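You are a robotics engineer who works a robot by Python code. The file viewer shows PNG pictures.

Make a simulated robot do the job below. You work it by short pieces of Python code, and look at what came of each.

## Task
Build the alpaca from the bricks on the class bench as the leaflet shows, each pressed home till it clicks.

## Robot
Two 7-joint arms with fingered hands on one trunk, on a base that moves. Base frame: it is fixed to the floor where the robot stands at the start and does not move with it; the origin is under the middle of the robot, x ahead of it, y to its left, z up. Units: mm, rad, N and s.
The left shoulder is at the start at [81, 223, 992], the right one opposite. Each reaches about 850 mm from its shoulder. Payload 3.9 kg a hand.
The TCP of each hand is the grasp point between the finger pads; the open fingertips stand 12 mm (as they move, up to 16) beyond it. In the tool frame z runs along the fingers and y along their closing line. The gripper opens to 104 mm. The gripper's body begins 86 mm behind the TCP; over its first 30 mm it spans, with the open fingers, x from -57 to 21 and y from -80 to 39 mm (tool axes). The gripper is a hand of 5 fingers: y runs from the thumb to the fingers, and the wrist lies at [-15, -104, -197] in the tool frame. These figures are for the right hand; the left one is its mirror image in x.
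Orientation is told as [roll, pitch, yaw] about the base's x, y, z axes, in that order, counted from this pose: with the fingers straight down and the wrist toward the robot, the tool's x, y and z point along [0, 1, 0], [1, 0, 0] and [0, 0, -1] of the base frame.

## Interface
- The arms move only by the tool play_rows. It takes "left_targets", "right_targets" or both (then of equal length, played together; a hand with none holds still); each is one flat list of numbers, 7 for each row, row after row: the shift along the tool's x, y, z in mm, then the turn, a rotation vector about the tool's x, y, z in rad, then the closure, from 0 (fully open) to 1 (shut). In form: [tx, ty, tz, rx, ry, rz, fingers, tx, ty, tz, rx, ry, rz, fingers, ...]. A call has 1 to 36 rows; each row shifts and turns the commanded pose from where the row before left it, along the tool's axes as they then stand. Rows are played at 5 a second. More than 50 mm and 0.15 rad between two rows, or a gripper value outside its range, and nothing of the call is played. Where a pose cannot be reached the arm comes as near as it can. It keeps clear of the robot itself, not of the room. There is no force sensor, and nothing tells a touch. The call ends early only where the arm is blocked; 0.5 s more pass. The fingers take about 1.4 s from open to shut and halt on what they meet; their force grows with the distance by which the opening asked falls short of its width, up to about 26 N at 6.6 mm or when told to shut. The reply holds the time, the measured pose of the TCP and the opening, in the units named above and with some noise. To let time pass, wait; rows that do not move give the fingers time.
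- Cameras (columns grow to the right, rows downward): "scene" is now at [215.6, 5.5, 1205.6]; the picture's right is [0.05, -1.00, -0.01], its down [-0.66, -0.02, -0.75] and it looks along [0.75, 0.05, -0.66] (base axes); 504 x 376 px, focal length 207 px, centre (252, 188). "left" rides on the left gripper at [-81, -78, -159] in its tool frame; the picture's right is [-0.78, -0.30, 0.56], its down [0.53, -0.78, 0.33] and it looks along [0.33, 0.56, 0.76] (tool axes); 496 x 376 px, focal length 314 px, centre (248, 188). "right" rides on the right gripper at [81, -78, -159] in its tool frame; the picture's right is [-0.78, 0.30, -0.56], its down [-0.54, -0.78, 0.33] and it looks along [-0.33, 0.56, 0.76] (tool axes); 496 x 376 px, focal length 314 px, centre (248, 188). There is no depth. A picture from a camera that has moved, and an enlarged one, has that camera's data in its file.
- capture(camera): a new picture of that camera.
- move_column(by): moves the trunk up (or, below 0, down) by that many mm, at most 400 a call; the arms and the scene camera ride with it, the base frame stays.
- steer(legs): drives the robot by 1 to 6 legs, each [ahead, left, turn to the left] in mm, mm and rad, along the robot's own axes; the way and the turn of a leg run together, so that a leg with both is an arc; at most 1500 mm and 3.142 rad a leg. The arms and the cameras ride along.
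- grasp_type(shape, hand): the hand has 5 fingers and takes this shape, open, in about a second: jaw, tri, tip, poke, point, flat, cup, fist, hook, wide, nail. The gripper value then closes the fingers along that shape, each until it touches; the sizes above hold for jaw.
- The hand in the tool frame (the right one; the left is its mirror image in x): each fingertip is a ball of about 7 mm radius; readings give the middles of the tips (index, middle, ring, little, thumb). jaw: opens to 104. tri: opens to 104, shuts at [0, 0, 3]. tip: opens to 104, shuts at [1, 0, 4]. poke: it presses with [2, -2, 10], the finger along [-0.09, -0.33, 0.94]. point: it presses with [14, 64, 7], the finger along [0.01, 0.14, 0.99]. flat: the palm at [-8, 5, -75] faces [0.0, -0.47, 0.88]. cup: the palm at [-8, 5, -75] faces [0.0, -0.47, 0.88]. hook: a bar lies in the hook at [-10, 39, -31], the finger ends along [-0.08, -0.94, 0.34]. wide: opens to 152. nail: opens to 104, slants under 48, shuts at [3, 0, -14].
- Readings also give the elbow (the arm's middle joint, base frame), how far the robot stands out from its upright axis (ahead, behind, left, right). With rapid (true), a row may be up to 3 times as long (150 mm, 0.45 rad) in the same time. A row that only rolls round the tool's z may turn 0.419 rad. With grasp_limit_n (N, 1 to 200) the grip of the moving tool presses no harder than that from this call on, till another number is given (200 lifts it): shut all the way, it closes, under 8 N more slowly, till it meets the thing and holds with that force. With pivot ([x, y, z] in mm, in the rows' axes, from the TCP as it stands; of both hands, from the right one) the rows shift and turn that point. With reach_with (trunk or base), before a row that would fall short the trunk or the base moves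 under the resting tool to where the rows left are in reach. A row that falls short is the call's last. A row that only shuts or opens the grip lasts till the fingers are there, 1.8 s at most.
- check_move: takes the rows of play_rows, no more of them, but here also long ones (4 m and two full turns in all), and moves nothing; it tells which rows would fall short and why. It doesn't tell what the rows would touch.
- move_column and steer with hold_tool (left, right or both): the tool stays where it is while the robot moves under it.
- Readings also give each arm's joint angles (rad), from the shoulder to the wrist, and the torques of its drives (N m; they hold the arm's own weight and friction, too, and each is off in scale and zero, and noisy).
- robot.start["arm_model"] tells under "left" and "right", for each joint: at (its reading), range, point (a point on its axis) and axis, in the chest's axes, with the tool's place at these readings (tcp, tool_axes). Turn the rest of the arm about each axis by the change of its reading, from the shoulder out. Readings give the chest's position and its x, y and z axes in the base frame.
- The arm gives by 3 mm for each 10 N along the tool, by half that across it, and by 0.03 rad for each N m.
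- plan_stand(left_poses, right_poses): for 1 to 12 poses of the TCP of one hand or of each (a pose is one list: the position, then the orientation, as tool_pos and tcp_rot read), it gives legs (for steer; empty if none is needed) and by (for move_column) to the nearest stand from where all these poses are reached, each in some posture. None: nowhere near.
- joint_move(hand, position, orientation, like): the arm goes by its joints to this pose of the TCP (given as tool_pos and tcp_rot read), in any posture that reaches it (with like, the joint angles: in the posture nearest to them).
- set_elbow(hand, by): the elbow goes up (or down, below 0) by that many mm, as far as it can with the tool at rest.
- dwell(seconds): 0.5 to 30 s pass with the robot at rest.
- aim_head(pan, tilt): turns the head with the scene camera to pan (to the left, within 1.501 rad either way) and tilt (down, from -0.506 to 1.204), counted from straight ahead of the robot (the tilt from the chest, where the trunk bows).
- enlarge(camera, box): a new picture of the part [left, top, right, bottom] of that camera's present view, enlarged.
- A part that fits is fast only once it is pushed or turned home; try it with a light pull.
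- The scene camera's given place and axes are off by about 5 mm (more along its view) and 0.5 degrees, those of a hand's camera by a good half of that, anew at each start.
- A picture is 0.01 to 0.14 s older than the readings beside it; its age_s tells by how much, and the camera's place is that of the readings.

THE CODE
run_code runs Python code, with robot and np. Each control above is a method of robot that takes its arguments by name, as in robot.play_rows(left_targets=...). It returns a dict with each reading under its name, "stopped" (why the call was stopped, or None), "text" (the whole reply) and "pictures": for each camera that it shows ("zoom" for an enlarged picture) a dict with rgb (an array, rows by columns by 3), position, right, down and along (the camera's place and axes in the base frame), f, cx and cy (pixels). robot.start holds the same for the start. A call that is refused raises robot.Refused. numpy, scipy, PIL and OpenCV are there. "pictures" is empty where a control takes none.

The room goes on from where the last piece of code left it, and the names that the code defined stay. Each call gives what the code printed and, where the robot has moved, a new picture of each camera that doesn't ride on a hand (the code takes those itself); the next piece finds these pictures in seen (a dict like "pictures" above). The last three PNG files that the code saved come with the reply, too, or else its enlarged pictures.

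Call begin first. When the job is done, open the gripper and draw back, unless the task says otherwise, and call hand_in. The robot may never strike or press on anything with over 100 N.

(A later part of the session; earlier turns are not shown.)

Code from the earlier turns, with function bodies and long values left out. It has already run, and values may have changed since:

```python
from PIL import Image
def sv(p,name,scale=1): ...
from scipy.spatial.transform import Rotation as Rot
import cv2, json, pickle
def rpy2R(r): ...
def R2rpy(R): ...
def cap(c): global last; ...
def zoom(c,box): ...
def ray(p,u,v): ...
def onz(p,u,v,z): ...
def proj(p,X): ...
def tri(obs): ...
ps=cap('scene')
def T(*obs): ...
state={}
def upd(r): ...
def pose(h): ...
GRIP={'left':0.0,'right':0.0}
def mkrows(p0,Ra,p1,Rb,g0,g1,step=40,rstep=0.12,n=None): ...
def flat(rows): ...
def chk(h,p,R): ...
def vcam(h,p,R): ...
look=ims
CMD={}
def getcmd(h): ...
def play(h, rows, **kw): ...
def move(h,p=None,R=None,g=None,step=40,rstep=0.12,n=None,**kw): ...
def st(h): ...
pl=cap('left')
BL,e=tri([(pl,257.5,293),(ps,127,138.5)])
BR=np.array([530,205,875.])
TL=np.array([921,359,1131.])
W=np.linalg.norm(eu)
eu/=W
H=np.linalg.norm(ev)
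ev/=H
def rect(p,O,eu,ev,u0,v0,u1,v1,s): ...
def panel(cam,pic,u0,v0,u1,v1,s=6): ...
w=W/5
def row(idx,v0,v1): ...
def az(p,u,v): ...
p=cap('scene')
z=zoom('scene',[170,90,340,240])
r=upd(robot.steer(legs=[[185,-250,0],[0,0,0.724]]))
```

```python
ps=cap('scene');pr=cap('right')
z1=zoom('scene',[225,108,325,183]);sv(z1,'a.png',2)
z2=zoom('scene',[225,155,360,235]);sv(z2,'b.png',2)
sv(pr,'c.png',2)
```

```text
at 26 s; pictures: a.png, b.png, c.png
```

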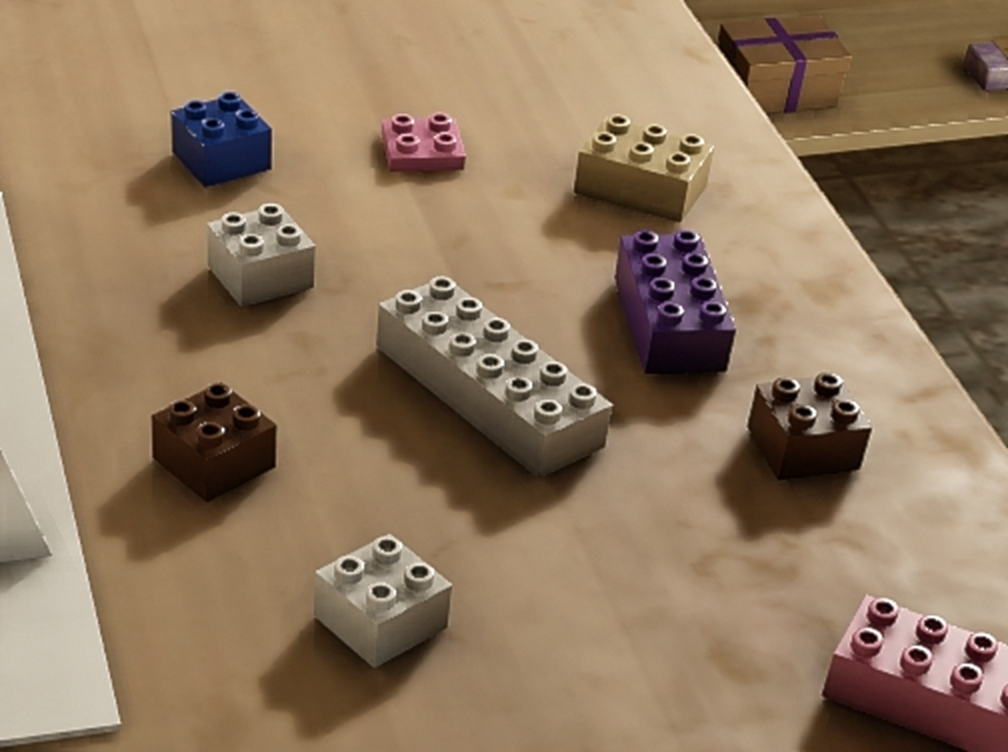

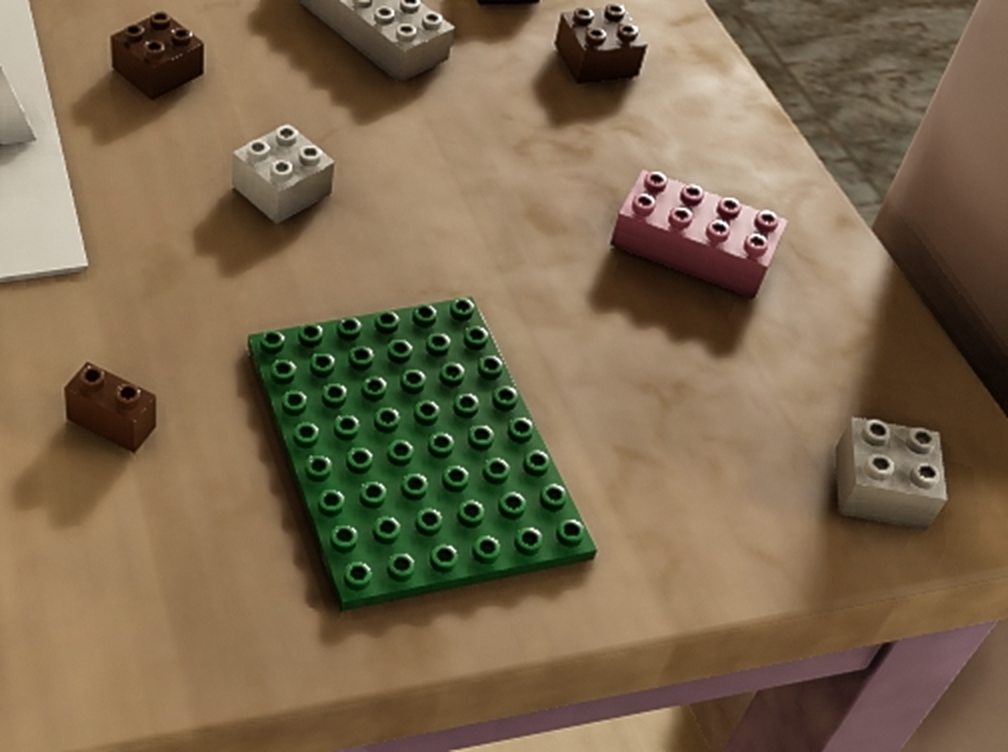

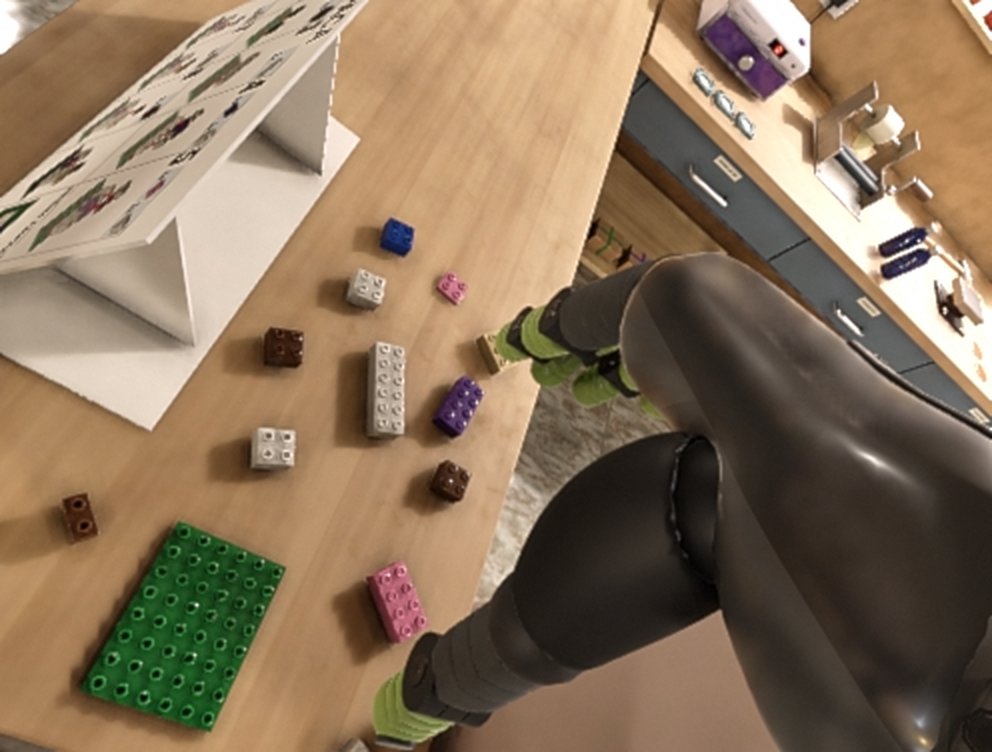

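```python
def grip(h,g,extra=0,**kw):
    r=play(h,[[0,0,0,0,0,0,g]]*(1+extra),**kw); return r
ims=[]
for sh in ['tip','tri','nail']:
    upd(robot.grasp_type(shape=sh,hand='right')); GRIP['right']=0
    print(sh,0,state['right_opening'],state['right_fingertips'])
    for g in (0.4,0.55,0.7,0.85,1.0):
        grip('right',g); print(sh,g,state['right_opening'],state['right_fingertips'])
        if g==0.7: ims.append(cap('right')['rgb'])
    grip('right',0)
Image.fromarray(np.hstack(ims)).save('a.png')
```

```text
tip 0 97.9 [[-0.3, 57.8, 2.5], [-8.9, -3.4, -46.0], [-25.6, -6.9, -49.9], [-37.1, -9.8, -55.7], [0.1, -58.9, 1.3]]
tip 0.4 61.1 [[0.4, 38.4, 4.2], [-9.1, -3.7, -47.3], [-25.1, -6.0, -55.1], [-37.3, -8.7, -62.0], [0.8, -38.7, 2.9]]
tip 0.55 46.5 [[-0.7, 30.2, 3.4], [-9.1, -3.7, -47.3], [-25.1, -6.0, -55.1], [-37.3, -8.7, -62.0], [-0.7, -30.5, 2.8]]
tip 0.7 28.4 [[0.7, 21.5, 4.5], [-9.1, -3.7, -47.3], [-25.1, -6.0, -55.1], [-37.3, -8.7, -62.0], [0.5, -20.6, 2.6]]
tip 0.85 12.0 [[-0.1, 14.0, 3.7], [-9.2, -4.1, -47.5], [-25.1, -6.0, -55.1], [-36.0, -8.5, -62.0], [-0.1, -14.4, 3.8]]
tip 1.0 0.0 [[3.4, 4.5, 3.5], [-9.2, -4.1, -47.5], [-25.2, -6.9, -57.2], [-37.5, -7.8, -63.3], [0.0, -5.3, 2.5]]
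tri 0 100.1 [[9.7, 59.3, 3.4], [-9.1, 53.7, 3.5], [-24.6, -6.3, -55.8], [-36.2, -8.2, -62.3], [0.6, -58.9, 2.1]]
tri 0.4 61.6 [[9.4, 38.1, 4.1], [-9.0, 37.5, 3.9], [-24.6, -6.3, -55.8], [-36.2, -8.2, -62.3], [-0.2, -37.4, 3.6]]
tri 0.55 44.0 [[9.0, 30.1, 4.2], [-9.4, 30.5, 3.6], [-24.6, -6.3, -55.8], [-37.3, -7.8, -61.4], [-0.8, -31.1, 2.8]]
tri 0.7 29.4 [[9.4, 23.0, 3.8], [-9.5, 21.9, 4.0], [-24.6, -6.3, -55.8], [-36.2, -8.1, -62.1], [-0.1, -22.6, 3.2]]
tri 0.85 16.5 [[8.0, 13.3, 3.6], [-9.7, 13.7, 3.0], [-24.6, -6.9, -56.4], [-36.2, -8.1, -62.1], [0.4, -11.6, 1.4]]
tri 1.0 0.0 [[9.2, 1.7, 4.1], [-8.4, 1.5, 2.8], [-25.0, -7.2, -57.1], [-36.3, -7.5, -63.5], [-0.2, -4.3, 2.3]]
nail 0 96.4 [[0.2, 57.0, 2.2], [-8.5, -3.3, -46.4], [-25.5, -7.0, -55.3], [-35.2, -8.1, -62.4], [0.5, -59.7, 2.0]]
nail 0.4 62.3 [[-0.7, 37.5, -3.3], [-8.9, -4.4, -46.9], [-25.5, -7.0, -55.3], [-35.2, -8.1, -62.4], [-0.6, -38.5, -3.9]]
nail 0.55 47.1 [[1.3, 29.9, -14.1], [-8.9, -4.4, -46.9], [-25.0, -7.2, -55.9], [-35.3, -8.3, -61.0], [0.9, -30.4, -14.5]]
nail 0.7 30.5 [[2.4, 23.0, -12.9], [-8.9, -4.4, -46.9], [-25.0, -7.2, -55.9], [-35.9, -8.4, -61.6], [1.9, -22.9, -15.2]]
nail 0.85 14.2 [[2.5, 12.6, -14.1], [-9.1, -3.8, -48.6], [-25.0, -7.2, -55.9], [-35.9, -8.4, -61.6], [3.2, -13.7, -16.5]]
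nail 1.0 0.0 [[4.3, 4.0, -13.5], [-8.8, -3.7, -47.1], [-24.9, -6.6, -55.0], [-37.0, -7.9, -61.8], [2.5, -7.0, -14.9]]
at 60 s; pictures: scene, a.png
```

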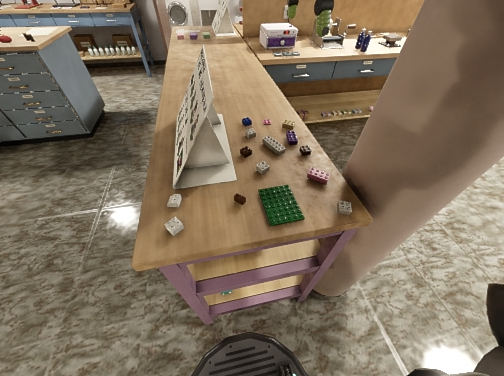

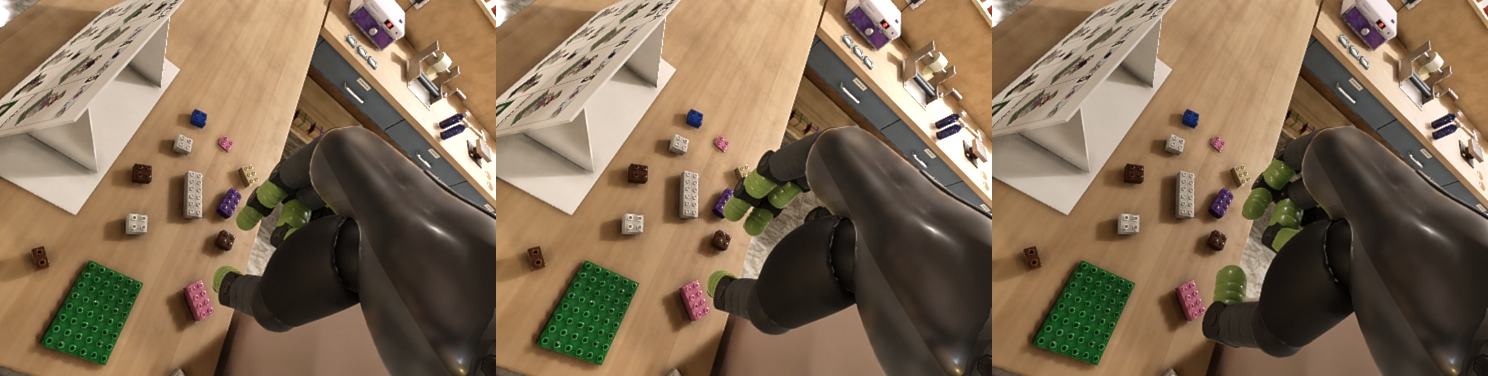

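```python
upd(robot.grasp_type(shape='tri',hand='right')); GRIP['right']=0
r=upd(robot.steer(legs=[[70,0,0]])); print(r['stopped'],state['robot x, y, heading']); CMD.clear()
ps=cap('scene')
A_=np.array([0.749,0.663,0]);A_/=np.linalg.norm(A_);B_=np.array([A_[1],-A_[0],0]);C0=np.array([305,112,0.]);HD=np.arctan2(A_[1],A_[0])
def tb(a,b,z): return C0+a*A_+b*B_+np.array([0,0,z])
def ab(X): X=np.array(X,float); return np.round([(X-C0)@A_,(X-C0)@B_,X[2]],1)
for h in('left','right'): print(h,ab(state[h+'_tool_pos']),ab(state[h+'_elbow']))
for yaw in (-0.5,0,0.5,1.0,1.57,1.9):
    print(yaw,chk('right',tb(110,370,950),rpy2R((0,0,HD+yaw))).split('\n')[0])
```

```text
None [238.3, -209.4, 0.709]
left [ 168.9  -55.2 1273.1] [ -22.  -251.1 1243.2]
right [ 206.9  368.2 1271.4] [   5.   587.8 1274. ]
-0.5 every row is in reach
0 every row is in reach
0.5 every row is in reach
1.0 every row is in reach
1.57 right hand would fall short: row 8, 9, 10, 11, 12 (row 8: joint 7 at its end (1 is at the shoulder); short by 18.0 mm and 0.087 rad; another posture of the arm reaches the last pose; with reach_with the robot looks for a place from which the rows are in reach)
1.9 right hand would fall short: row 7, 8, 9, 10, 11, 12 (row 7: joint 7 at its end (1 is at the shoulder); short by 26.0 mm and 0.157 rad; another posture of the arm reaches the last pose; with reach_with the robot looks for a place from which the rows are in reach)
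at 65 s; pictures: scene
```

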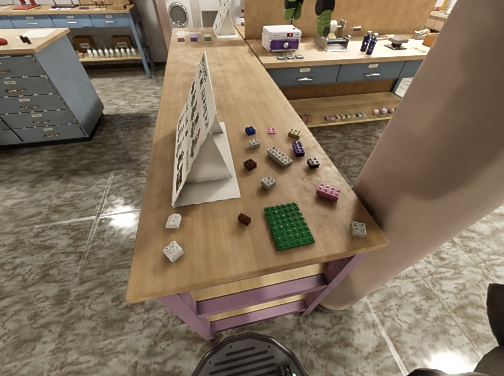

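```python
from scipy.optimize import least_squares
AM=robot.start['arm_model']
def fk(h,q,chest=None):
    m=AM[h];R=np.eye(3);t=np.zeros(3);pts=[];axs=[]
    for i in range(7):
        a=np.array(m['axis'][i]);a=a/np.linalg.norm(a);c=np.array(m['point'][i])
        pts.append(R@c+t);axs.append(R@a)
        Ri=Rot.from_rotvec(a*(q[i]-m['at'][i])).as_matrix()
        t=R@(c-Ri@c)+t;R=R@Ri
    p=R@np.array(m['tcp'])+t;Rt=R@np.array(m['tool_axes']).T
    cp,cR=chest if chest else (np.array(state['chest position']),np.array(state['chest axes']).T)
    return cp+cR@p,cR@Rt,np.array([cp+cR@x for x in pts]),np.array([cR@x for x in axs])
for h in('left','right'):
    p,R,pts,_=fk(h,state[h+'_joint angles']);print(p-pose(h)[0],R2rpy(R),pts[3],state[h+'_elbow'])
def ik(h,p,R,q0,elz=None,chest=None):
    rg=np.array(AM[h]['range'])
    def f(q):
        pp,RR,pts,_=fk(h,q,chest)
        e=[*(pp-p),*(200*Rot.from_matrix(RR@R.T).as_rotvec())]
        if elz is not None: e.append(0.05*(pts[3][2]-elz))
        return np.r_[e,0.05*(q-q0)]
    s=least_squares(f,np.clip(q0,rg[:,0]+1e-3,rg[:,1]-1e-3),bounds=(rg[:,0],rg[:,1]))
    return s.x,np.linalg.norm(s.fun[:6]),fk(h,s.x,chest)[2]
qA=np.array(state['right_joint angles']);qB=qA.copy();qB[4]+=np.pi;qB[5]*=-1;qB[6]+=np.pi
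for nm,q0 in(('A',qA),('B',qB)):
  for yaw in (-1.57,-0.8,0,0.8,1.57,2.0):
    for elz in (1050,1200):
        q,e,pts=ik('right',tb(110,370,900),rpy2R((0,0,HD+yaw)),q0,elz)
        print(nm,yaw,elz,np.round(q,2),round(e,1),ab(pts[3]))
```

```text
[-2.32527858 -1.47519542  0.60126655] [-0.00199857 -0.00508239  0.7094314 ] [ 118.16741678  286.22641751 1243.31367418] [122.1, 285.4, 1243.2]
[-2.48136162 -1.25135519  1.45026252] [-0.00097579 -0.00222338  0.70862764] [ 697.3287694  -327.15444877 1271.87876525] [698.3, -324.8, 1274.0]
A -1.57 1050 [ 1.78  0.49 -1.81  2.03 -1.58  2.01 -0.06] 0.4 [  58.   560.3 1158.8]
A -1.57 1200 [ 1.93  0.45 -1.97  2.03 -1.5   1.86 -0.07] 0.0 [  55.9  548.1 1200. ]
A -0.8 1050 [ 1.62  0.66 -1.64  2.33 -2.09  2.01 -0.78] 0.3 [  31.5  608.5 1114.2]
A -0.8 1200 [ 1.95  0.59 -1.99  2.33 -1.95  1.74 -0.64] 0.0 [  33.1  590.7 1200. ]
A 0 1050 [ 1.25  0.96 -1.25  2.47 -2.37  1.63 -1.77] 0.0 [ -50.4  679.1 1050. ]
A 0 1200 [ 2.05  0.9  -2.14  2.47 -2.29  1.25 -1.41] 0.0 [ -35.4  667.3 1200. ]
A 0.8 1050 [ 1.08  1.14 -1.02  2.32 -1.92  1.12 -2.82] 0.0 [-107.1  711.4 1050. ]
A 0.8 1200 [ 2.2   1.08 -2.32  2.32 -1.89  0.63 -2.6 ] 0.0 [ -91.9  703.9 1200. ]
A 1.57 1050 [ 2.35  0.82 -2.57  2.34 -1.89  0.35 -3.  ] 73.5 [ -51.   653.  1260.9]
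A 1.57 1200 [ 2.35  0.81 -2.57  2.34 -1.89  0.35 -3.  ] 73.5 [ -50.7  652.4 1261.5]
A 2.0 1050 [ 2.33  0.66 -2.57  2.38 -2.12  0.33 -3.  ] 122.3 [ -21.9  614.8 1277.4]
A 2.0 1200 [ 2.33  0.66 -2.57  2.38 -2.11  0.33 -3.  ] 122.3 [ -21.8  614.1 1278.1]
B -1.57 1050 [ 1.78  0.51 -1.79  2.01  1.55 -2.01  3.  ] 10.7 [  55.8  565.2 1156.9]
B -1.57 1200 [ 2.24  0.25 -2.33  2.03  1.84 -1.49  3.  ] 1.3 [  36.9  491.7 1291.1]
B -0.8 1050 [ 1.62  0.66 -1.64  2.33  1.05 -2.01  2.37] 0.3 [  31.5  608.6 1114.1]
B -0.8 1200 [ 1.95  0.59 -1.99  2.33  1.2  -1.74  2.5 ] 0.0 [  33.   590.8 1200. ]
B 0 1050 [ 1.25  0.96 -1.25  2.47  0.77 -1.63  1.37] 0.0 [ -50.5  679.2 1050. ]
B 0 1200 [ 2.05  0.9  -2.14  2.47  0.85 -1.25  1.73] 0.0 [ -35.4  667.3 1200. ]
B 0.8 1050 [ 1.07  1.14 -1.02  2.32  1.22 -1.12  0.32] 0.0 [-107.2  711.5 1050. ]
B 0.8 1200 [ 2.2   1.08 -2.32  2.32  1.25 -0.63  0.54] 0.0 [ -91.9  703.9 1200. ]
B 1.57 1050 [ 1.17  1.04 -1.08  2.03  1.8  -1.23 -0.71] 0.0 [ -76.5  695.9 1050. ]
B 1.57 1200 [ 2.12  0.99 -2.25  2.03  2.24 -0.76 -0.98] 0.0 [ -64.1  688.  1200. ]
B 2.0 1050 [ 1.25  0.93 -1.14  1.87  1.96 -1.46 -1.12] 0.0 [ -42.   672.9 1050. ]
B 2.0 1200 [ 2.05  0.88 -2.19  1.87  2.42 -1.02 -1.44] 0.0 [ -31.1  663.8 1200. ]
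at 65 s; pictures: none, as the robot has not moved
```

```python
pT=tb(60,400,1220);RT=rpy2R((0,0,HD+0.9))
qT,e,pts=ik('right',pT,RT,np.array([2.2,1.08,-2.32,2.32,1.25,-0.63,0.54]),1250);print(qT,e,ab(pts[3]))
for s in np.linspace(0,1,9):
    p,R,pts,_=fk('right',qA+(qT-qA)*s);print(ab(p),ab(pts[5]),ab(pts[3]))
```

```text
[ 2.49775657  1.09776431 -1.53610237  1.94901615  2.20890719 -1.47222125
  0.13249468] 3.1765517928037255e-05 [-130.7  703.2 1250. ]
[ 204.2  367.5 1272.9] [  99.1  380.7 1470. ] [   2.7  588.9 1271.9]
[ 148.5  258.4 1301.6] [  86.6  394.5 1468.1] [ -12.6  606.1 1275.1]
[  74.2  196.8 1392.4] [  74.4  408.4 1464.8] [ -28.7  622.6 1276.7]
[  48.3  205.2 1511.5] [  62.6  422.5 1460.1] [ -45.4  638.3 1276.6]
[  97.8  264.2 1588.8] [  51.   436.7 1454.1] [ -62.4  653.2 1274.8]
[ 184.1  331.3 1569. ] [  39.7  450.8 1446.7] [ -79.6  667.2 1271.2]
[ 231.9  372.9 1456.6] [  28.6  464.7 1438.1] [ -96.9  680.2 1265.9]
[ 187.7  387.  1315. ] [  17.7  478.2 1428.3] [-114.   692.3 1258.8]
[  60.  400. 1220.] [   6.9  491.2 1417.3] [-130.7  703.2 1250. ]
at 65 s; pictures: none, as the robot has not moved
```

```python
r=upd(robot.joint_move(hand='right',position=pT.tolist(),orientation=R2rpy(RT).tolist(),like=qT.tolist()));CMD.clear();print(r['stopped']);st('right');print(ab(state['right_elbow']),ab(state['right_tool_pos']),pT)
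pr=cap('right');sv(pr,'a.png',2)
```

```text
None
right [614.4, -148.3, 1219.9] [0.002, -0.001, 1.621] open 102.7 q [2.456, 1.098, -1.48, 1.958, 2.196, -1.484, 0.157] elb [680.1, -499.2, 1248.5]
[-124.2  706.3 1248.5] [  59.1  400.  1219.9] [ 615.05164787 -147.74598294 1220.        ]
at 71 s; pictures: scene, a.png
```

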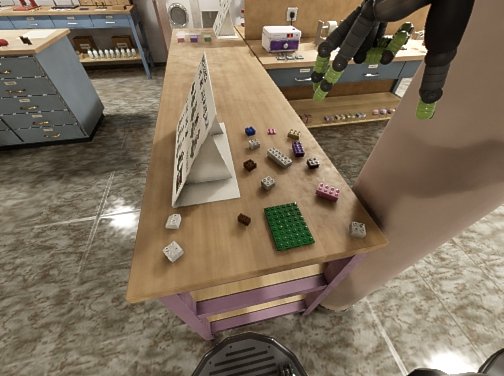

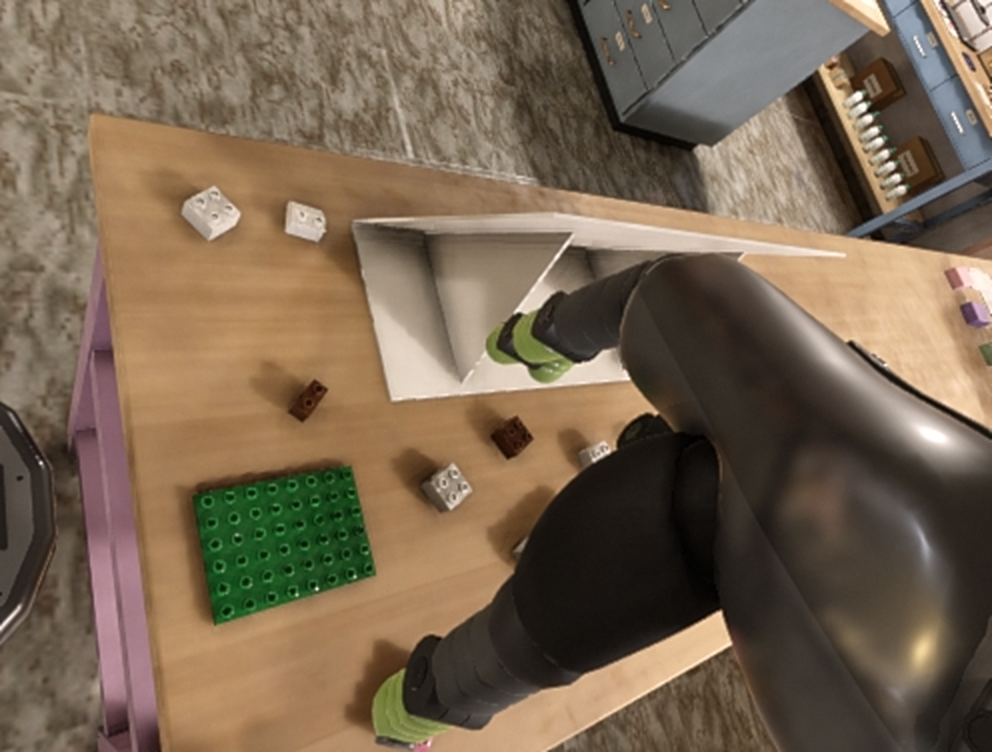

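```python
def Y(y,pitch=0,roll=0): # tool orientation, yaw counted from the bench's long axis
    return rpy2R((roll,pitch,HD+y))
PIL_=tb(174,860,0)
def rep(h='right'):
    p,R=pose(h); e=np.array(state[h+'_elbow'])
    c=getcmd(h)
    print(h,'tcp',ab(p),'rpy',np.round(R2rpy(R)-[0,0,HD],3),'cmd-err',np.round(p-c[0],1),'open',state[h+'_opening'],'elb',ab(e),'pillar gap',round(np.linalg.norm((e-PIL_)[:2])-160),'q',np.round(state[h+'_joint angles'],2))
move('right',tb(130,400,1010),Y(1.57));rep()
pr=cap('right');sv(pr,'a.png',2)
```

```text
right tcp [ 130.9  401.  1007.2] rpy [-1.00e-03  5.00e-03  1.57e+00] cmd-err [ 1.3 -0.2 -2.8] open 102.7 elb [ -78.1  702.3 1163.5] pillar gap 137 q [ 1.93  1.1  -1.64  1.91  2.2  -1.23 -0.82]
at 73 s; pictures: scene, a.png
```

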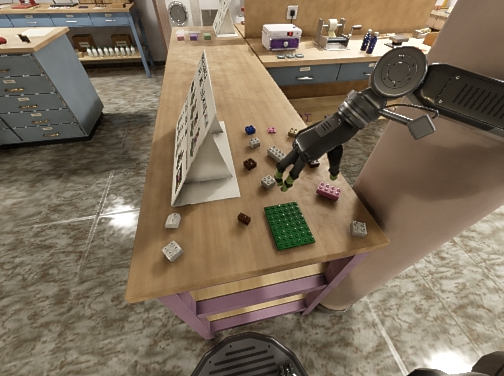

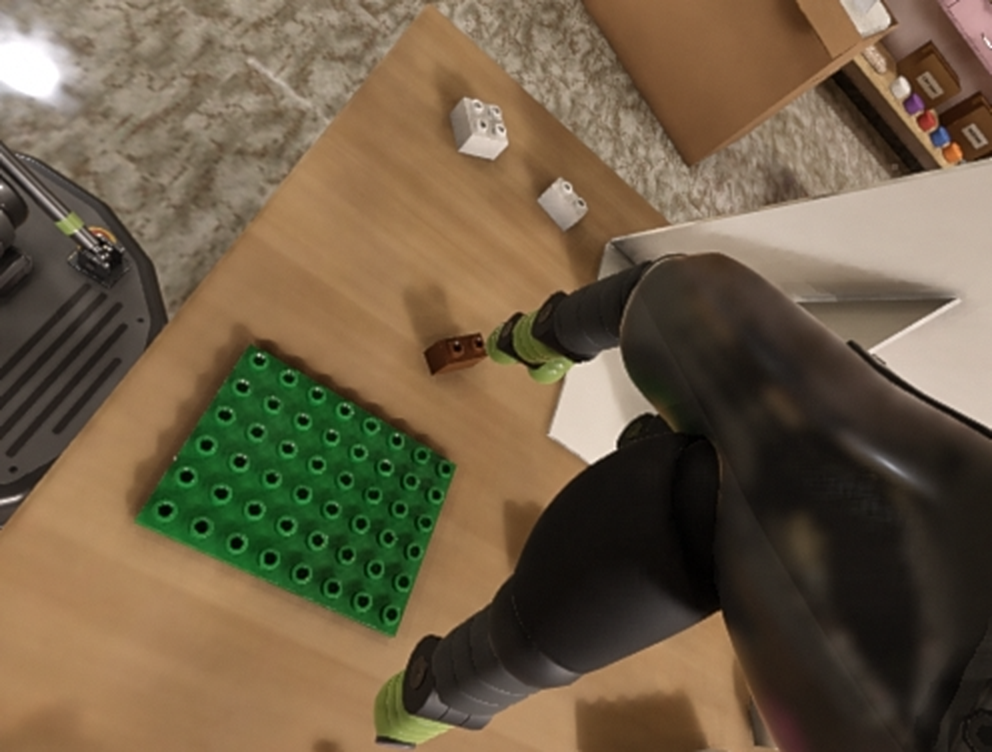

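```python
for i in range(3):
    upd(robot.dwell(seconds=0.5));rep()
z=zoom('right',[60,165,240,325]);sv(z,'a.png',2)
z2=zoom('right',[60,210,143,273]);sv(z2,'b.png',2)
print(robot.capture(camera='right').keys())
```

```text
right tcp [ 130.8  400.8 1007.6] rpy [0.    0.005 1.572] cmd-err [ 1.1 -0.1 -2.4] open 102.7 elb [ -75.7  703.7 1163.3] pillar gap 135 q [ 1.93  1.1  -1.64  1.91  2.2  -1.24 -0.82]
right tcp [ 130.6  400.7 1007.7] rpy [0.    0.005 1.572] cmd-err [ 0.9 -0.2 -2.3] open 102.7 elb [ -75.7  703.7 1163.3] pillar gap 135 q [ 1.93  1.1  -1.64  1.91  2.2  -1.24 -0.82]
right tcp [ 131.5  400.5 1008.4] rpy [0.    0.005 1.572] cmd-err [ 1.4  0.6 -1.6] open 102.7 elb [ -75.7  703.7 1163.3] pillar gap 135 q [ 1.93  1.1  -1.64  1.91  2.2  -1.24 -0.82]
dict_keys(['stopped', 'text', 'taken', 'pictures'])
at 74 s; pictures: scene, a.png, b.png
```

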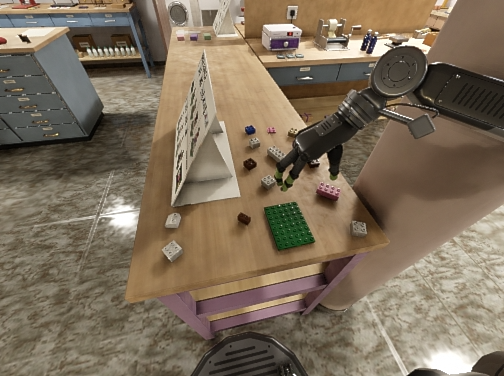

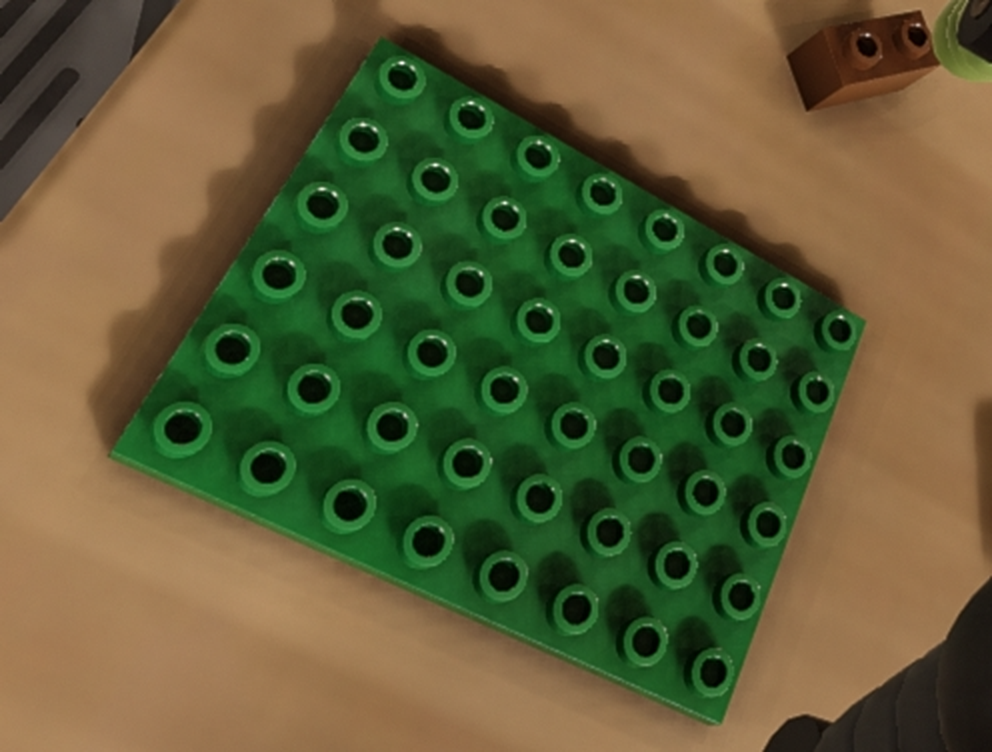

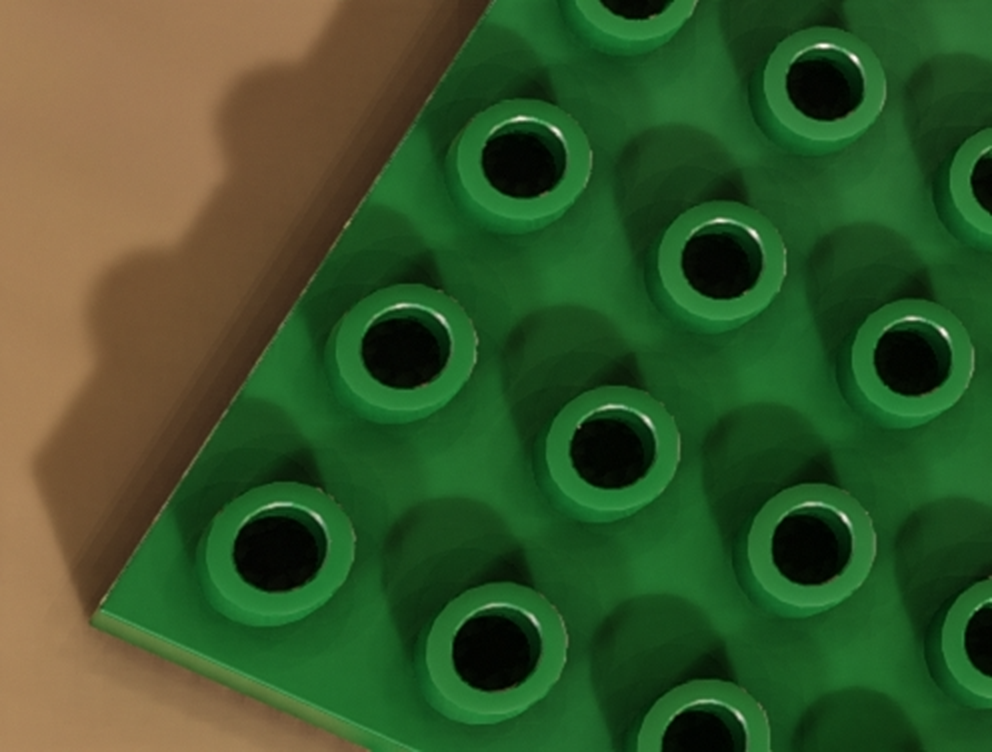

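```python
src=r'''
from scipy.ndimage import map_coordinates, gaussian_filter
DIM=dict(P=16.0,gap=0.2,ro=4.7,ri=3.1,sh=4.5,H=19.2)
class Brick:
    def __init__(s,nx,ny,h=19.2,slope=False):
        s.nx,s.ny,s.h,s.slope=nx,ny,h,slope; s.build()
    def build(s):
        P=DIM['P'];a=(s.nx*P-DIM['gap'])/2;b=(s.ny*P-DIM['gap'])/2;h=s.h;s.a,s.b=a,b
        s.studs=[((i-(s.nx-1)/2)*P,(j-(s.ny-1)/2)*P) for i in range(s.nx) for j in range(s.ny)]
        if s.slope: s.studs=[c for c in s.studs if c[0]>0]
        pts=[];tg=[];kind=[];segs=[]
        def seg(p,q,k):
            p=np.array(p,float);q=np.array(q,float);L=np.linalg.norm(q-p);n=max(2,int(L/1.0))
            for t in (np.arange(n)+0.5)/n:
                if min(t,1-t)*L<1.0 and L>5: continue
                pts.append(p+(q-p)*t);tg.append((q-p)/L);kind.append(k)
        cs=[(a,b),(-a,b),(-a,-b),(a,-b)]
        if not s.slope:
            for i in range(4):
                c,d=cs[i],cs[(i+1)%4]
                seg((*c,h),(*d,h),0);seg((*c,0),(*d,0),1);seg((*c,0),(*c,h),2)
        else:
            l=DIM.get('lip',4.0)
            for i in range(4):
                c,d=cs[i],cs[(i+1)%4]
                seg((*c,0),(*d,0),1);seg((*c,0),(*c,h if c[0]>0 else l),2)
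            seg((a,b,h),(a,-b,h),0);seg((0,b,h),(0,-b,h),0);seg((-a,b,l),(-a,-b,l),0)
            for y in(b,-b): seg((a,y,h),(0,y,h),0);seg((0,y,h),(-a,y,l),0)
        for c in s.studs:
            for r,n,k in((DIM['ro'],20,3),(DIM['ri'],14,4)):
                for t in np.arange(n)*2*np.pi/n:
                    pts.append([c[0]+r*np.cos(t),c[1]+r*np.sin(t),h+DIM['sh']]);tg.append([-np.sin(t),np.cos(t),0]);kind.append(k)
        s.pts=np.array(pts);s.tg=np.array(tg);s.kind=np.array(kind)
    def hits(s,X,C,eps=0.15):
        # X points, C camera, both in brick frame: is the sight line blocked by this brick
        D=C-X;D=D/np.linalg.norm(D,axis=1)[:,None];D=np.where(np.abs(D)<1e-9,1e-9,D)
        lo=np.array([-s.a+eps,-s.b+eps,eps]);hi=np.array([s.a-eps,s.b-eps,s.h-eps])
        t1=(lo-X)/D;t2=(hi-X)/D;tn=np.maximum(np.minimum(t1,t2).max(1),0);tf=np.maximum(t1,t2).min(1)
        if s.slope:
            l=DIM.get('lip',4.0);n=np.array([-(s.h-l),0,s.a]);n/=np.linalg.norm(n);d0=n@[0,0,s.h]-eps
            dn=D@n;t=(d0-X@n)/np.where(np.abs(dn)<1e-9,1e-9,dn)
            tf=np.where(dn>0,np.minimum(tf,t),tf);tn=np.where(dn<0,np.maximum(tn,t),tn)
        hit=tf>tn
        ta=(s.h-X[:,2])/D[:,2];tb_=(s.h+DIM['sh']-eps-X[:,2])/D[:,2]
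        t0=np.maximum(np.minimum(ta,tb_),0);t1=np.maximum(ta,tb_)
        for c in s.studs:
            o=X[:,:2]-c;t=np.clip(-(o*D[:,:2]).sum(1)/(D[:,:2]**2).sum(1),t0,np.maximum(t0,t1))
            hit|=(t1>t0)&(np.linalg.norm(o+D[:,:2]*t[:,None],axis=1)<DIM['ro']+0.2)
        return hit
def TT(p,R):
    T=np.eye(4);T[:3,:3]=R;T[:3,3]=p;return T
def Tz(x,y,z,yaw): return TT([x,y,z],Rot.from_euler('z',yaw).as_matrix())
def dT(v): return TT(v[:3],Rot.from_rotvec(np.array(v[3:6])/100).as_matrix())
def app(T,X): return np.array(X)@T[:3,:3].T+T[:3,3]
inv=np.linalg.inv
def camT(p):
    M=np.array([p['right'],p['down'],p['along']]).T;U,_,V=np.linalg.svd(M);return TT(p['position'],U@V)
def withT(p,T):
    q=dict(p);q['position']=T[:3,3];q['right'],q['down'],q['along']=T[:3,:3].T;return q
def grads(p,sig):
    c=p.setdefault('_g',{})
    if sig not in c:
        im=np.sqrt(p['rgb'].astype(np.float32)/255)*255
        c[sig]=[(gaussian_filter(im[...,k],sig,order=(0,1)),gaussian_filter(im[...,k],sig,order=(1,0))) for k in range(3)]
    return c[sig]
def visible(m,T,p,occ=()):
    C=np.array(p['position']);v=~m.hits(m.pts,app(inv(T),C));W=app(T,m.pts)
    for mo,To in occ:
        Ti=inv(To);v&=~mo.hits(app(Ti,W),app(Ti,C),eps=0.3)
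    q=proj(p,W);h,w=p['rgb'].shape[:2]
    v&=(q[:,0]>3)&(q[:,0]<w-3)&(q[:,1]>3)&(q[:,1]<h-3)
    if 'mask' in p:
        qi=np.clip(q.astype(int),0,[w-1,h-1]);v&=~p['mask'][qi[:,1],qi[:,0]]
    return v
def edgeresp(p,Q,N,sig):
    g=grads(p,sig);co=[Q[...,1]-0.5,Q[...,0]-0.5];a=0;b=0
    for gx,gy in g:
        x=map_coordinates(gx,co,order=1,mode='nearest');y=map_coordinates(gy,co,order=1,mode='nearest')
        a=a+(x*N[...,0]+y*N[...,1])**2;b=b+(x*N[...,1]-y*N[...,0])**2
    return np.maximum(np.sqrt(a)-np.sqrt(b),0)*sig
def geom(m,T,p,v):
    W=app(T,m.pts[v]);q=proj(p,W);t=proj(p,W+0.1*m.tg[v]@T[:3,:3].T)-q;t/=np.linalg.norm(t,axis=1)[:,None]+1e-9
    return q,np.stack([-t[:,1],t[:,0]],1)
def pxmm(p,T): return p['f']/((T[:3,3]-p['position'])@p['along'])
def match(m,T,p,rng,occ=(),kinds=None):
    v=visible(m,T,p,occ)
    if kinds is not None: v&=np.isin(m.kind,kinds)
    idx=np.where(v)[0]
    if len(idx)==0: return idx,np.zeros((0,2)),np.zeros((0,2)),np.zeros(0)
    q,n=geom(m,T,p,v);r=max(1.5,rng*pxmm(p,T));ss=np.arange(-np.ceil(r)-1,np.ceil(r)+1.01,0.5)
    E=edgeresp(p,q[:,None]+n[:,None]*ss[None,:,None],n[:,None],1.0)
    pk=(E[:,1:-1]>=E[:,:-2])&(E[:,1:-1]>E[:,2:])
    S=np.where(pk,np.sqrt(E[:,1:-1])*np.exp(-0.5*(ss[1:-1]/r)**2*1.5),0);k=S.argmax(1)+1;I=np.arange(len(k))
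    e0,e1,e2=E[I,k-1],E[I,k],E[I,k+1];off=ss[k]+0.5*np.clip(0.5*(e0-e2)/np.minimum(e0-2*e1+e2,-1e-6),-1,1)
    w=np.clip((e1-1.0)/5,0,1)*(S.max(1)>0)
    return idx,q+n*off[:,None],n,np.sqrt(w)
def fit(m,T,pics,dof=(0,1,2,3,4,5),rngs=(2,1.2,0.8,0.5,0.4),occ=(),kinds=None,verbose=True):
    dof=list(dof)
    for rng in rngs:
        M=[match(m,T,p,rng,occ,kinds) for p in pics];sc=[pxmm(p,T) for p in pics]
        def f(x):
            v=np.zeros(6);v[dof]=x;Tn=T@dT(v)
            return np.concatenate([((proj(p,app(Tn,m.pts[i]))-q)*n).sum(1)*w/s for p,(i,q,n,w),s in zip(pics,M,sc)])
        so=least_squares(f,np.zeros(len(dof)),loss='cauchy',f_scale=rng/4)
        v=np.zeros(6);v[dof]=so.x;T=T@dT(v)
    w=np.concatenate([x[3] for x in M]);g=w>0.5
    if verbose: print('fit n',g.sum(),'/',len(w),'med err mm',round(float(np.median(np.abs(so.fun[g]/w[g]))),3))
    return T
def score(m,T,p,sig,occ=(),v=None):
    if v is None: v=visible(m,T,p,occ)
    q,n=geom(m,T,p,v);return np.sqrt(edgeresp(p,q,n,sig)).sum()/max(v.sum(),30)
def search(m,T,p,r=8,step=1.0,yaws=(0,),occ=()):
    sig=max(1.0,round(pxmm(p,T)*step*0.45*2)/2);best=(-1,None);g=np.arange(-r,r+.01,step);G=np.array([[x,y,0] for x in g for y in g])
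    for y in yaws:
        T1=T@Tz(0,0,0,y);v=visible(m,T1,p,occ);v&=np.arange(len(v))%2==0
        q,n=geom(m,T1,p,v);W=app(T1,m.pts[v]);Q=proj(p,W[None]+(G@T1[:3,:3].T)[:,None])
        S=np.sqrt(edgeresp(p,Q,n[None],sig)).mean(1);k=S.argmax()
        if S[k]>best[0]: best=(S[k],T1@Tz(*G[k],0))
    return best[1]
def draw(p,items,s=2,occ=True):
    im=cv2.resize(p['rgb'],None,fx=s,fy=s,interpolation=cv2.INTER_CUBIC)
    for k,(m,T) in enumerate(items):
        v=visible(m,T,p,[it for j,it in enumerate(items) if j!=k] if occ else ())
        for u in proj(p,app(T,m.pts[v])): cv2.circle(im,(int((u[0]*s-.5)*16),int((u[1]*s-.5)*16)),16,[(255,0,0),(0,255,255),(255,255,0),(255,0,255)][k%4],-1,cv2.LINE_AA,4)
    return im
def svi(im,n): Image.fromarray(im).save(n)
def show(T,name=''):
    e=Rot.from_matrix(T[:3,:3]).as_euler('xyz');print(name,'abz',ab(T[:3,3]),'roll,pitch',np.round(e[:2],3),'yaw',round((e[2]-HD+np.pi)%(2*np.pi)-np.pi,3))
'''
exec(src)
PL=Brick(8,6,4.8)
# corner studs in z (2x picture): near-left, far-left, far-right, near-right
uv=np.array([[402,76],[840,329],[713,671],[183,426]])/2
ob=np.array([[-56,40,9.3],[56,40,9.3],[56,-40,9.3],[-56,-40,9.3]])
T0=Tz(*tb(100,365,875),HD)
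so=least_squares(lambda v:(proj(z,app(T0@dT(v),ob))-uv).ravel(),np.zeros(6));Tp=T0@dT(so.x);show(Tp);print(so.fun)
Tp=fit(PL,Tp,[z,z2],kinds=(0,3,4));show(Tp)
svi(draw(z,[(PL,Tp)]),'a.png');svi(draw(z2,[(PL,Tp)]),'b.png')
```

```text
abz [115.6 377.7 863.1] roll,pitch [-0.007  0.002] yaw 0.022
[ 0.10193644  0.0197791  -0.04868083 -0.00327356  0.04307802 -0.04246615
 -0.08778217  0.02254078]
fit n 2494 / 2497 med err mm 0.159
 abz [115.7 378.  863.2] roll,pitch [-0.005  0.012] yaw 0.023
at 74 s; pictures: a.png, b.png
```

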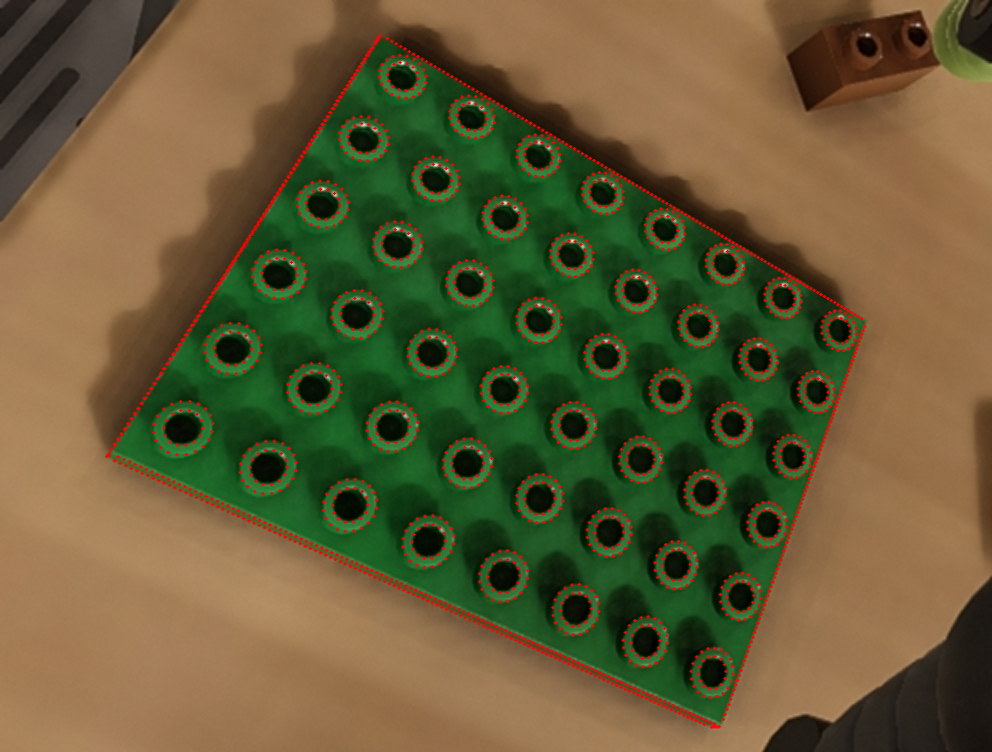

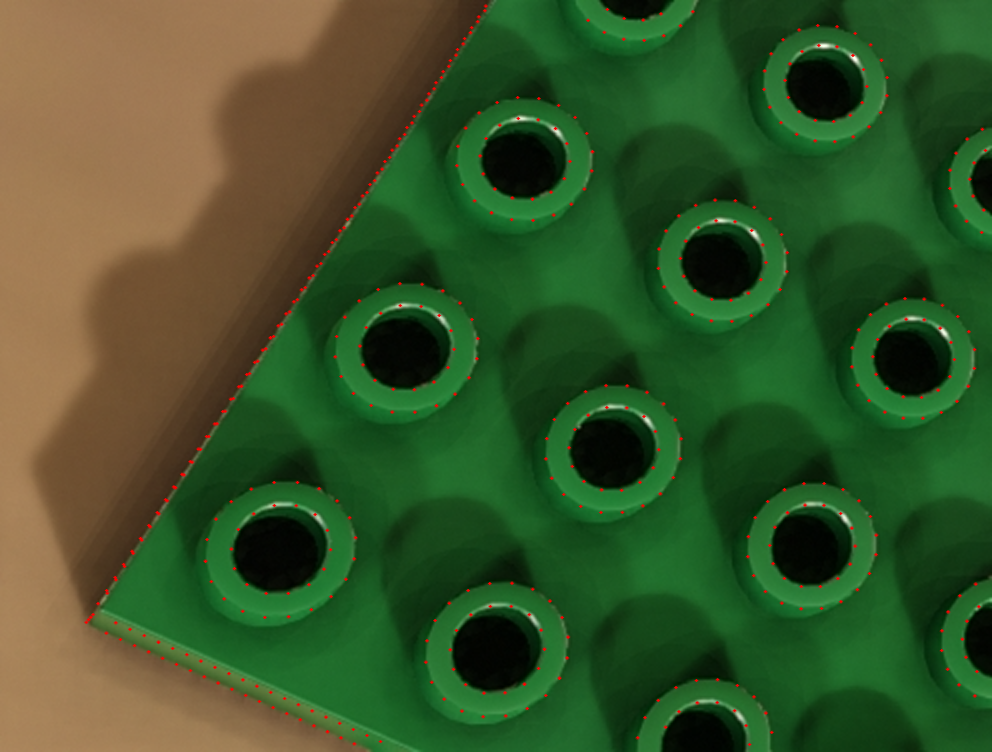

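```python
def leafdist(X):
    X=np.atleast_2d(X);a=(X-C0)@A_;P=np.stack([(X-C0)@B_,X[:,2]],1)
    V=np.array([[82,868],[232,1135],[262,868]],float);d=np.full(len(X),1e9);ins=np.ones(len(X),bool)
    for i in range(3):
        p,q=V[i],V[(i+1)%3];e=q-p;t=np.clip((P-p)@e/(e@e),0,1);d=np.minimum(d,np.linalg.norm(P-p-t[:,None]*e,axis=1))
        ins&=(e[0]*(P[:,1]-p[1])-e[1]*(P[:,0]-p[0]))<0
    d[ins]=0;da=np.maximum(0,np.maximum(222-a,a-655));return np.hypot(d,da)
HS=np.array([[0,60,0,10],[0,-60,0,10],[0,60,-30,16],[0,-58,-35,20],[-25,45,-60,25],[5,45,-65,22],[-45,25,-50,18],[0,-45,-75,28],[-15,0,-100,45],[-15,-45,-125,45],[-15,-75,-160,50],[-15,-104,-197,60],[85,-85,-170,38],[45,-95,-185,25]],float)
def clear(h,p,R,q0=None):
    S=HS.copy()
    if h=='left': S[:,0]*=-1
    X=p+S[:,:3]@R.T;r=S[:,3]
    q,e,pts=ik(h,p,R,np.array(state[h+'_joint angles']) if q0 is None else q0)
    t=np.linspace(0,1,6)[:,None];X=np.vstack([X,pts[3]+(pts[5]-pts[3])*t,pts[1]+(pts[3]-pts[1])*t]);r=np.r_[r,[55]*6,[62]*6]
    return (leafdist(X)-r).min(),(np.linalg.norm((X-PIL_)[:,:2],axis=1)-160-r).min(),e,q
def pathclear(h,p,R,n=6):
    p0,Ra=getcmd(h);rv=Rot.from_matrix(Ra.T@R).as_rotvec();q=None;o=[]
    for s in np.linspace(0,1,n+1)[1:]:
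        l,pi,e,q=clear(h,p0+(p-p0)*s,Ra@Rot.from_rotvec(rv*s).as_matrix(),q);o.append((l,pi,-e))
    return np.round(np.min(o,0))
def go(h,p=None,R=None,g=None,margin=15,**kw):
    p0,Ra=getcmd(h);p=p0 if p is None else np.array(p,float);R=Ra if R is None else R
    c=pathclear(h,p,R)
    if c[0]<margin or c[1]<margin: raise Exception(f'too near: leaflet,pillar,reach {c}')
    t=chk(h,p,R)
    if 'every row is in reach' not in t: raise Exception(t)
    return move(h,p,R,g,**kw)
def aimpose(h,X,R,uv,dist):
    c=vcam(h,np.zeros(3),R);o,d=ray(c,*uv);return X-d*dist-o
def boxof(p,W,pad=6):
    q=proj(p,W);lo=np.maximum(q.min(0)-pad,0);hi=np.minimum(q.max(0)+pad,p['rgb'].shape[1::-1]);return [*lo,*hi]
PC=tb(115,378,875)
cal=[]
def calshot(h):
    rs=[upd(robot.dwell(seconds=0.5)) for i in range(2)]
    p=cap(h);z=zoom(h,boxof(p,app(Tp,PL.pts),10));z['tcp']=TT(*pose(h));z['cam']=h;cal.append(z);return z
calshot('right')
for R,uv,d in [(Y(1.57),(140,110),300),(Y(0.8),(120,250),250),(Y(0.0),(120,250),250),(Y(0.0),(230,70),330),(Y(0.3,-0.0),(110,280),400)]:
    p=aimpose('right',PC,R,uv,d);print(ab(p),pathclear('right',p,R))
```

```text
[215.9 479.3 955.8] [113.  25.  -0.]
[163. 406. 956.] [96. 73. -0.]
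[128.4 432.  956. ] [112.  79.  -0.]
[-64.  433.7 921.4] [ 130.   92. -109.]
[ 130.7  404.  1106.3] [110.  78.  -0.]
at 75 s; pictures: scene, 109_zoom.png
```

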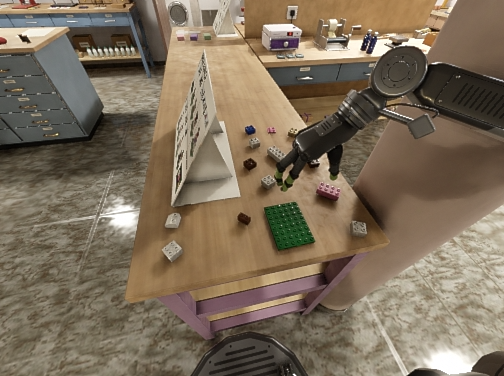

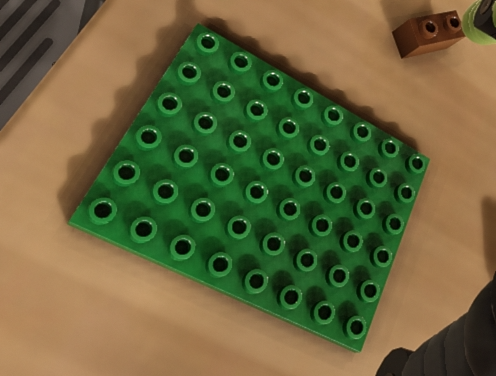

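```python
for R,uv,d in [(Y(1.57),(190,230),250),(Y(1.57,0,0),(200,110),290),(Y(0.8),(150,250),260),(Y(0.0),(130,250),250),(Y(0.0),(170,150),300),(Y(0.3),(110,280),400),(Y(-0.5),(130,250),280),(Y(0.6,-0.3,-0.0),(120,270),280)]:
    p=aimpose('right',PC,R,uv,d)
    if p[2]<935: print('low',ab(p));continue
    try: go('right',p,R,margin=50)
    except Exception as e: print(ab(p),e);continue
    rep();calshot('right')
ims=[c['rgb'] for c in cal];ims+=[ims[0]*0]*(9-len(ims))
svi(cv2.resize(np.vstack([np.hstack(ims[i:i+3]) for i in (0,3,6)]),None,fx=0.7,fy=0.7,interpolation=cv2.INTER_AREA),'a.png')
```

```text
STOP stopped in row 2 (right hand): the arm was blocked; the commanded pose is now the measured one ['time_s: 76.1', 'left_opening: 103.9', 'left_shape: jaw', 'right_opening: 102.7', 'right_shape: tri', 'stopped in row 2 (right hand): the arm was blocked; the commanded pose is now the measured one']
right tcp [131.  398.7 966.5] rpy [0.    0.005 1.572] cmd-err [0. 0. 0.] open 102.7 elb [ -79.4  705.8 1151.3] pillar gap 137 q [ 1.84  1.11 -1.66  1.93  2.14 -1.16 -0.86]
low [174.6 496.7 928.1]
right tcp [142.3 401.6 959.1] rpy [0.004 0.    0.8  ] cmd-err [ 2.3  0.2 -1. ] open 102.7 elb [-111.4  723.4 1155.5] pillar gap 156 q [ 1.9   1.22 -1.74  2.2   1.56 -0.94  0.19]
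right tcp [125.5 427.5 955.6] rpy [ 0.     0.    -0.002] cmd-err [ 1.  -1.1  1.2] open 102.7 elb [-101.9  719.9 1160.7] pillar gap 149 q [ 1.91  1.19 -1.75  2.43  1.06 -1.33  1.3 ]
[ 25.6 438.5 964.1] right hand would fall short: row 4, 5, 6, 7, 8, 9, 10, 11, 12 (row 4: joint 4 at its end (1 is at the shoulder); short by 8.0 mm and 0.0 rad; the last pose is in reach with the trunk moved by -200.0 mm; with reach_with the robot looks for a place from which the rows are in reach)
right fingertips at the last pose, as now bent (base frame): [[651.0, -155.0, 960.0], [665.0, -166.0, 960.0], [627.0, -222.0, 1019.0], [633.0, -231.0, 1026.0], [571.0, -238.0, 962.0]]
right tcp [ 132.3  404.1 1107.4] rpy [0.    0.004 0.302] cmd-err [1.2 1.  1.1] open 102.7 elb [ -98.8  706.6 1211.4] pillar gap 153 q [ 2.14  1.1  -1.49  2.19  1.6  -1.41  0.82]
right tcp [ 96.3 418.5 983.9] rpy [ 0.004  0.002 -0.498] cmd-err [ 0.7 -0.4  0.9] open 102.7 elb [ -48.1  679.5 1197.5] pillar gap 126 q [ 2.    0.97 -1.72  2.49  1.22 -1.75  1.95]
[126.6 421.4 987.6] right hand would fall short: row 7 (row 7: joint 4 at its end (1 is at the shoulder); short by 0.0 mm and 0.087 rad; another posture of the arm reaches the last pose; with reach_with the robot looks for a place from which the rows are in reach)
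right fingertips at the last pose, as now bent (base frame): [[684.0, -65.0, 1000.0], [702.0, -67.0, 1001.0], [698.0, -149.0, 1038.0], [708.0, -154.0, 1045.0], [666.0, -174.0, 968.0]]
at 88 s; pictures: scene, a.png
```

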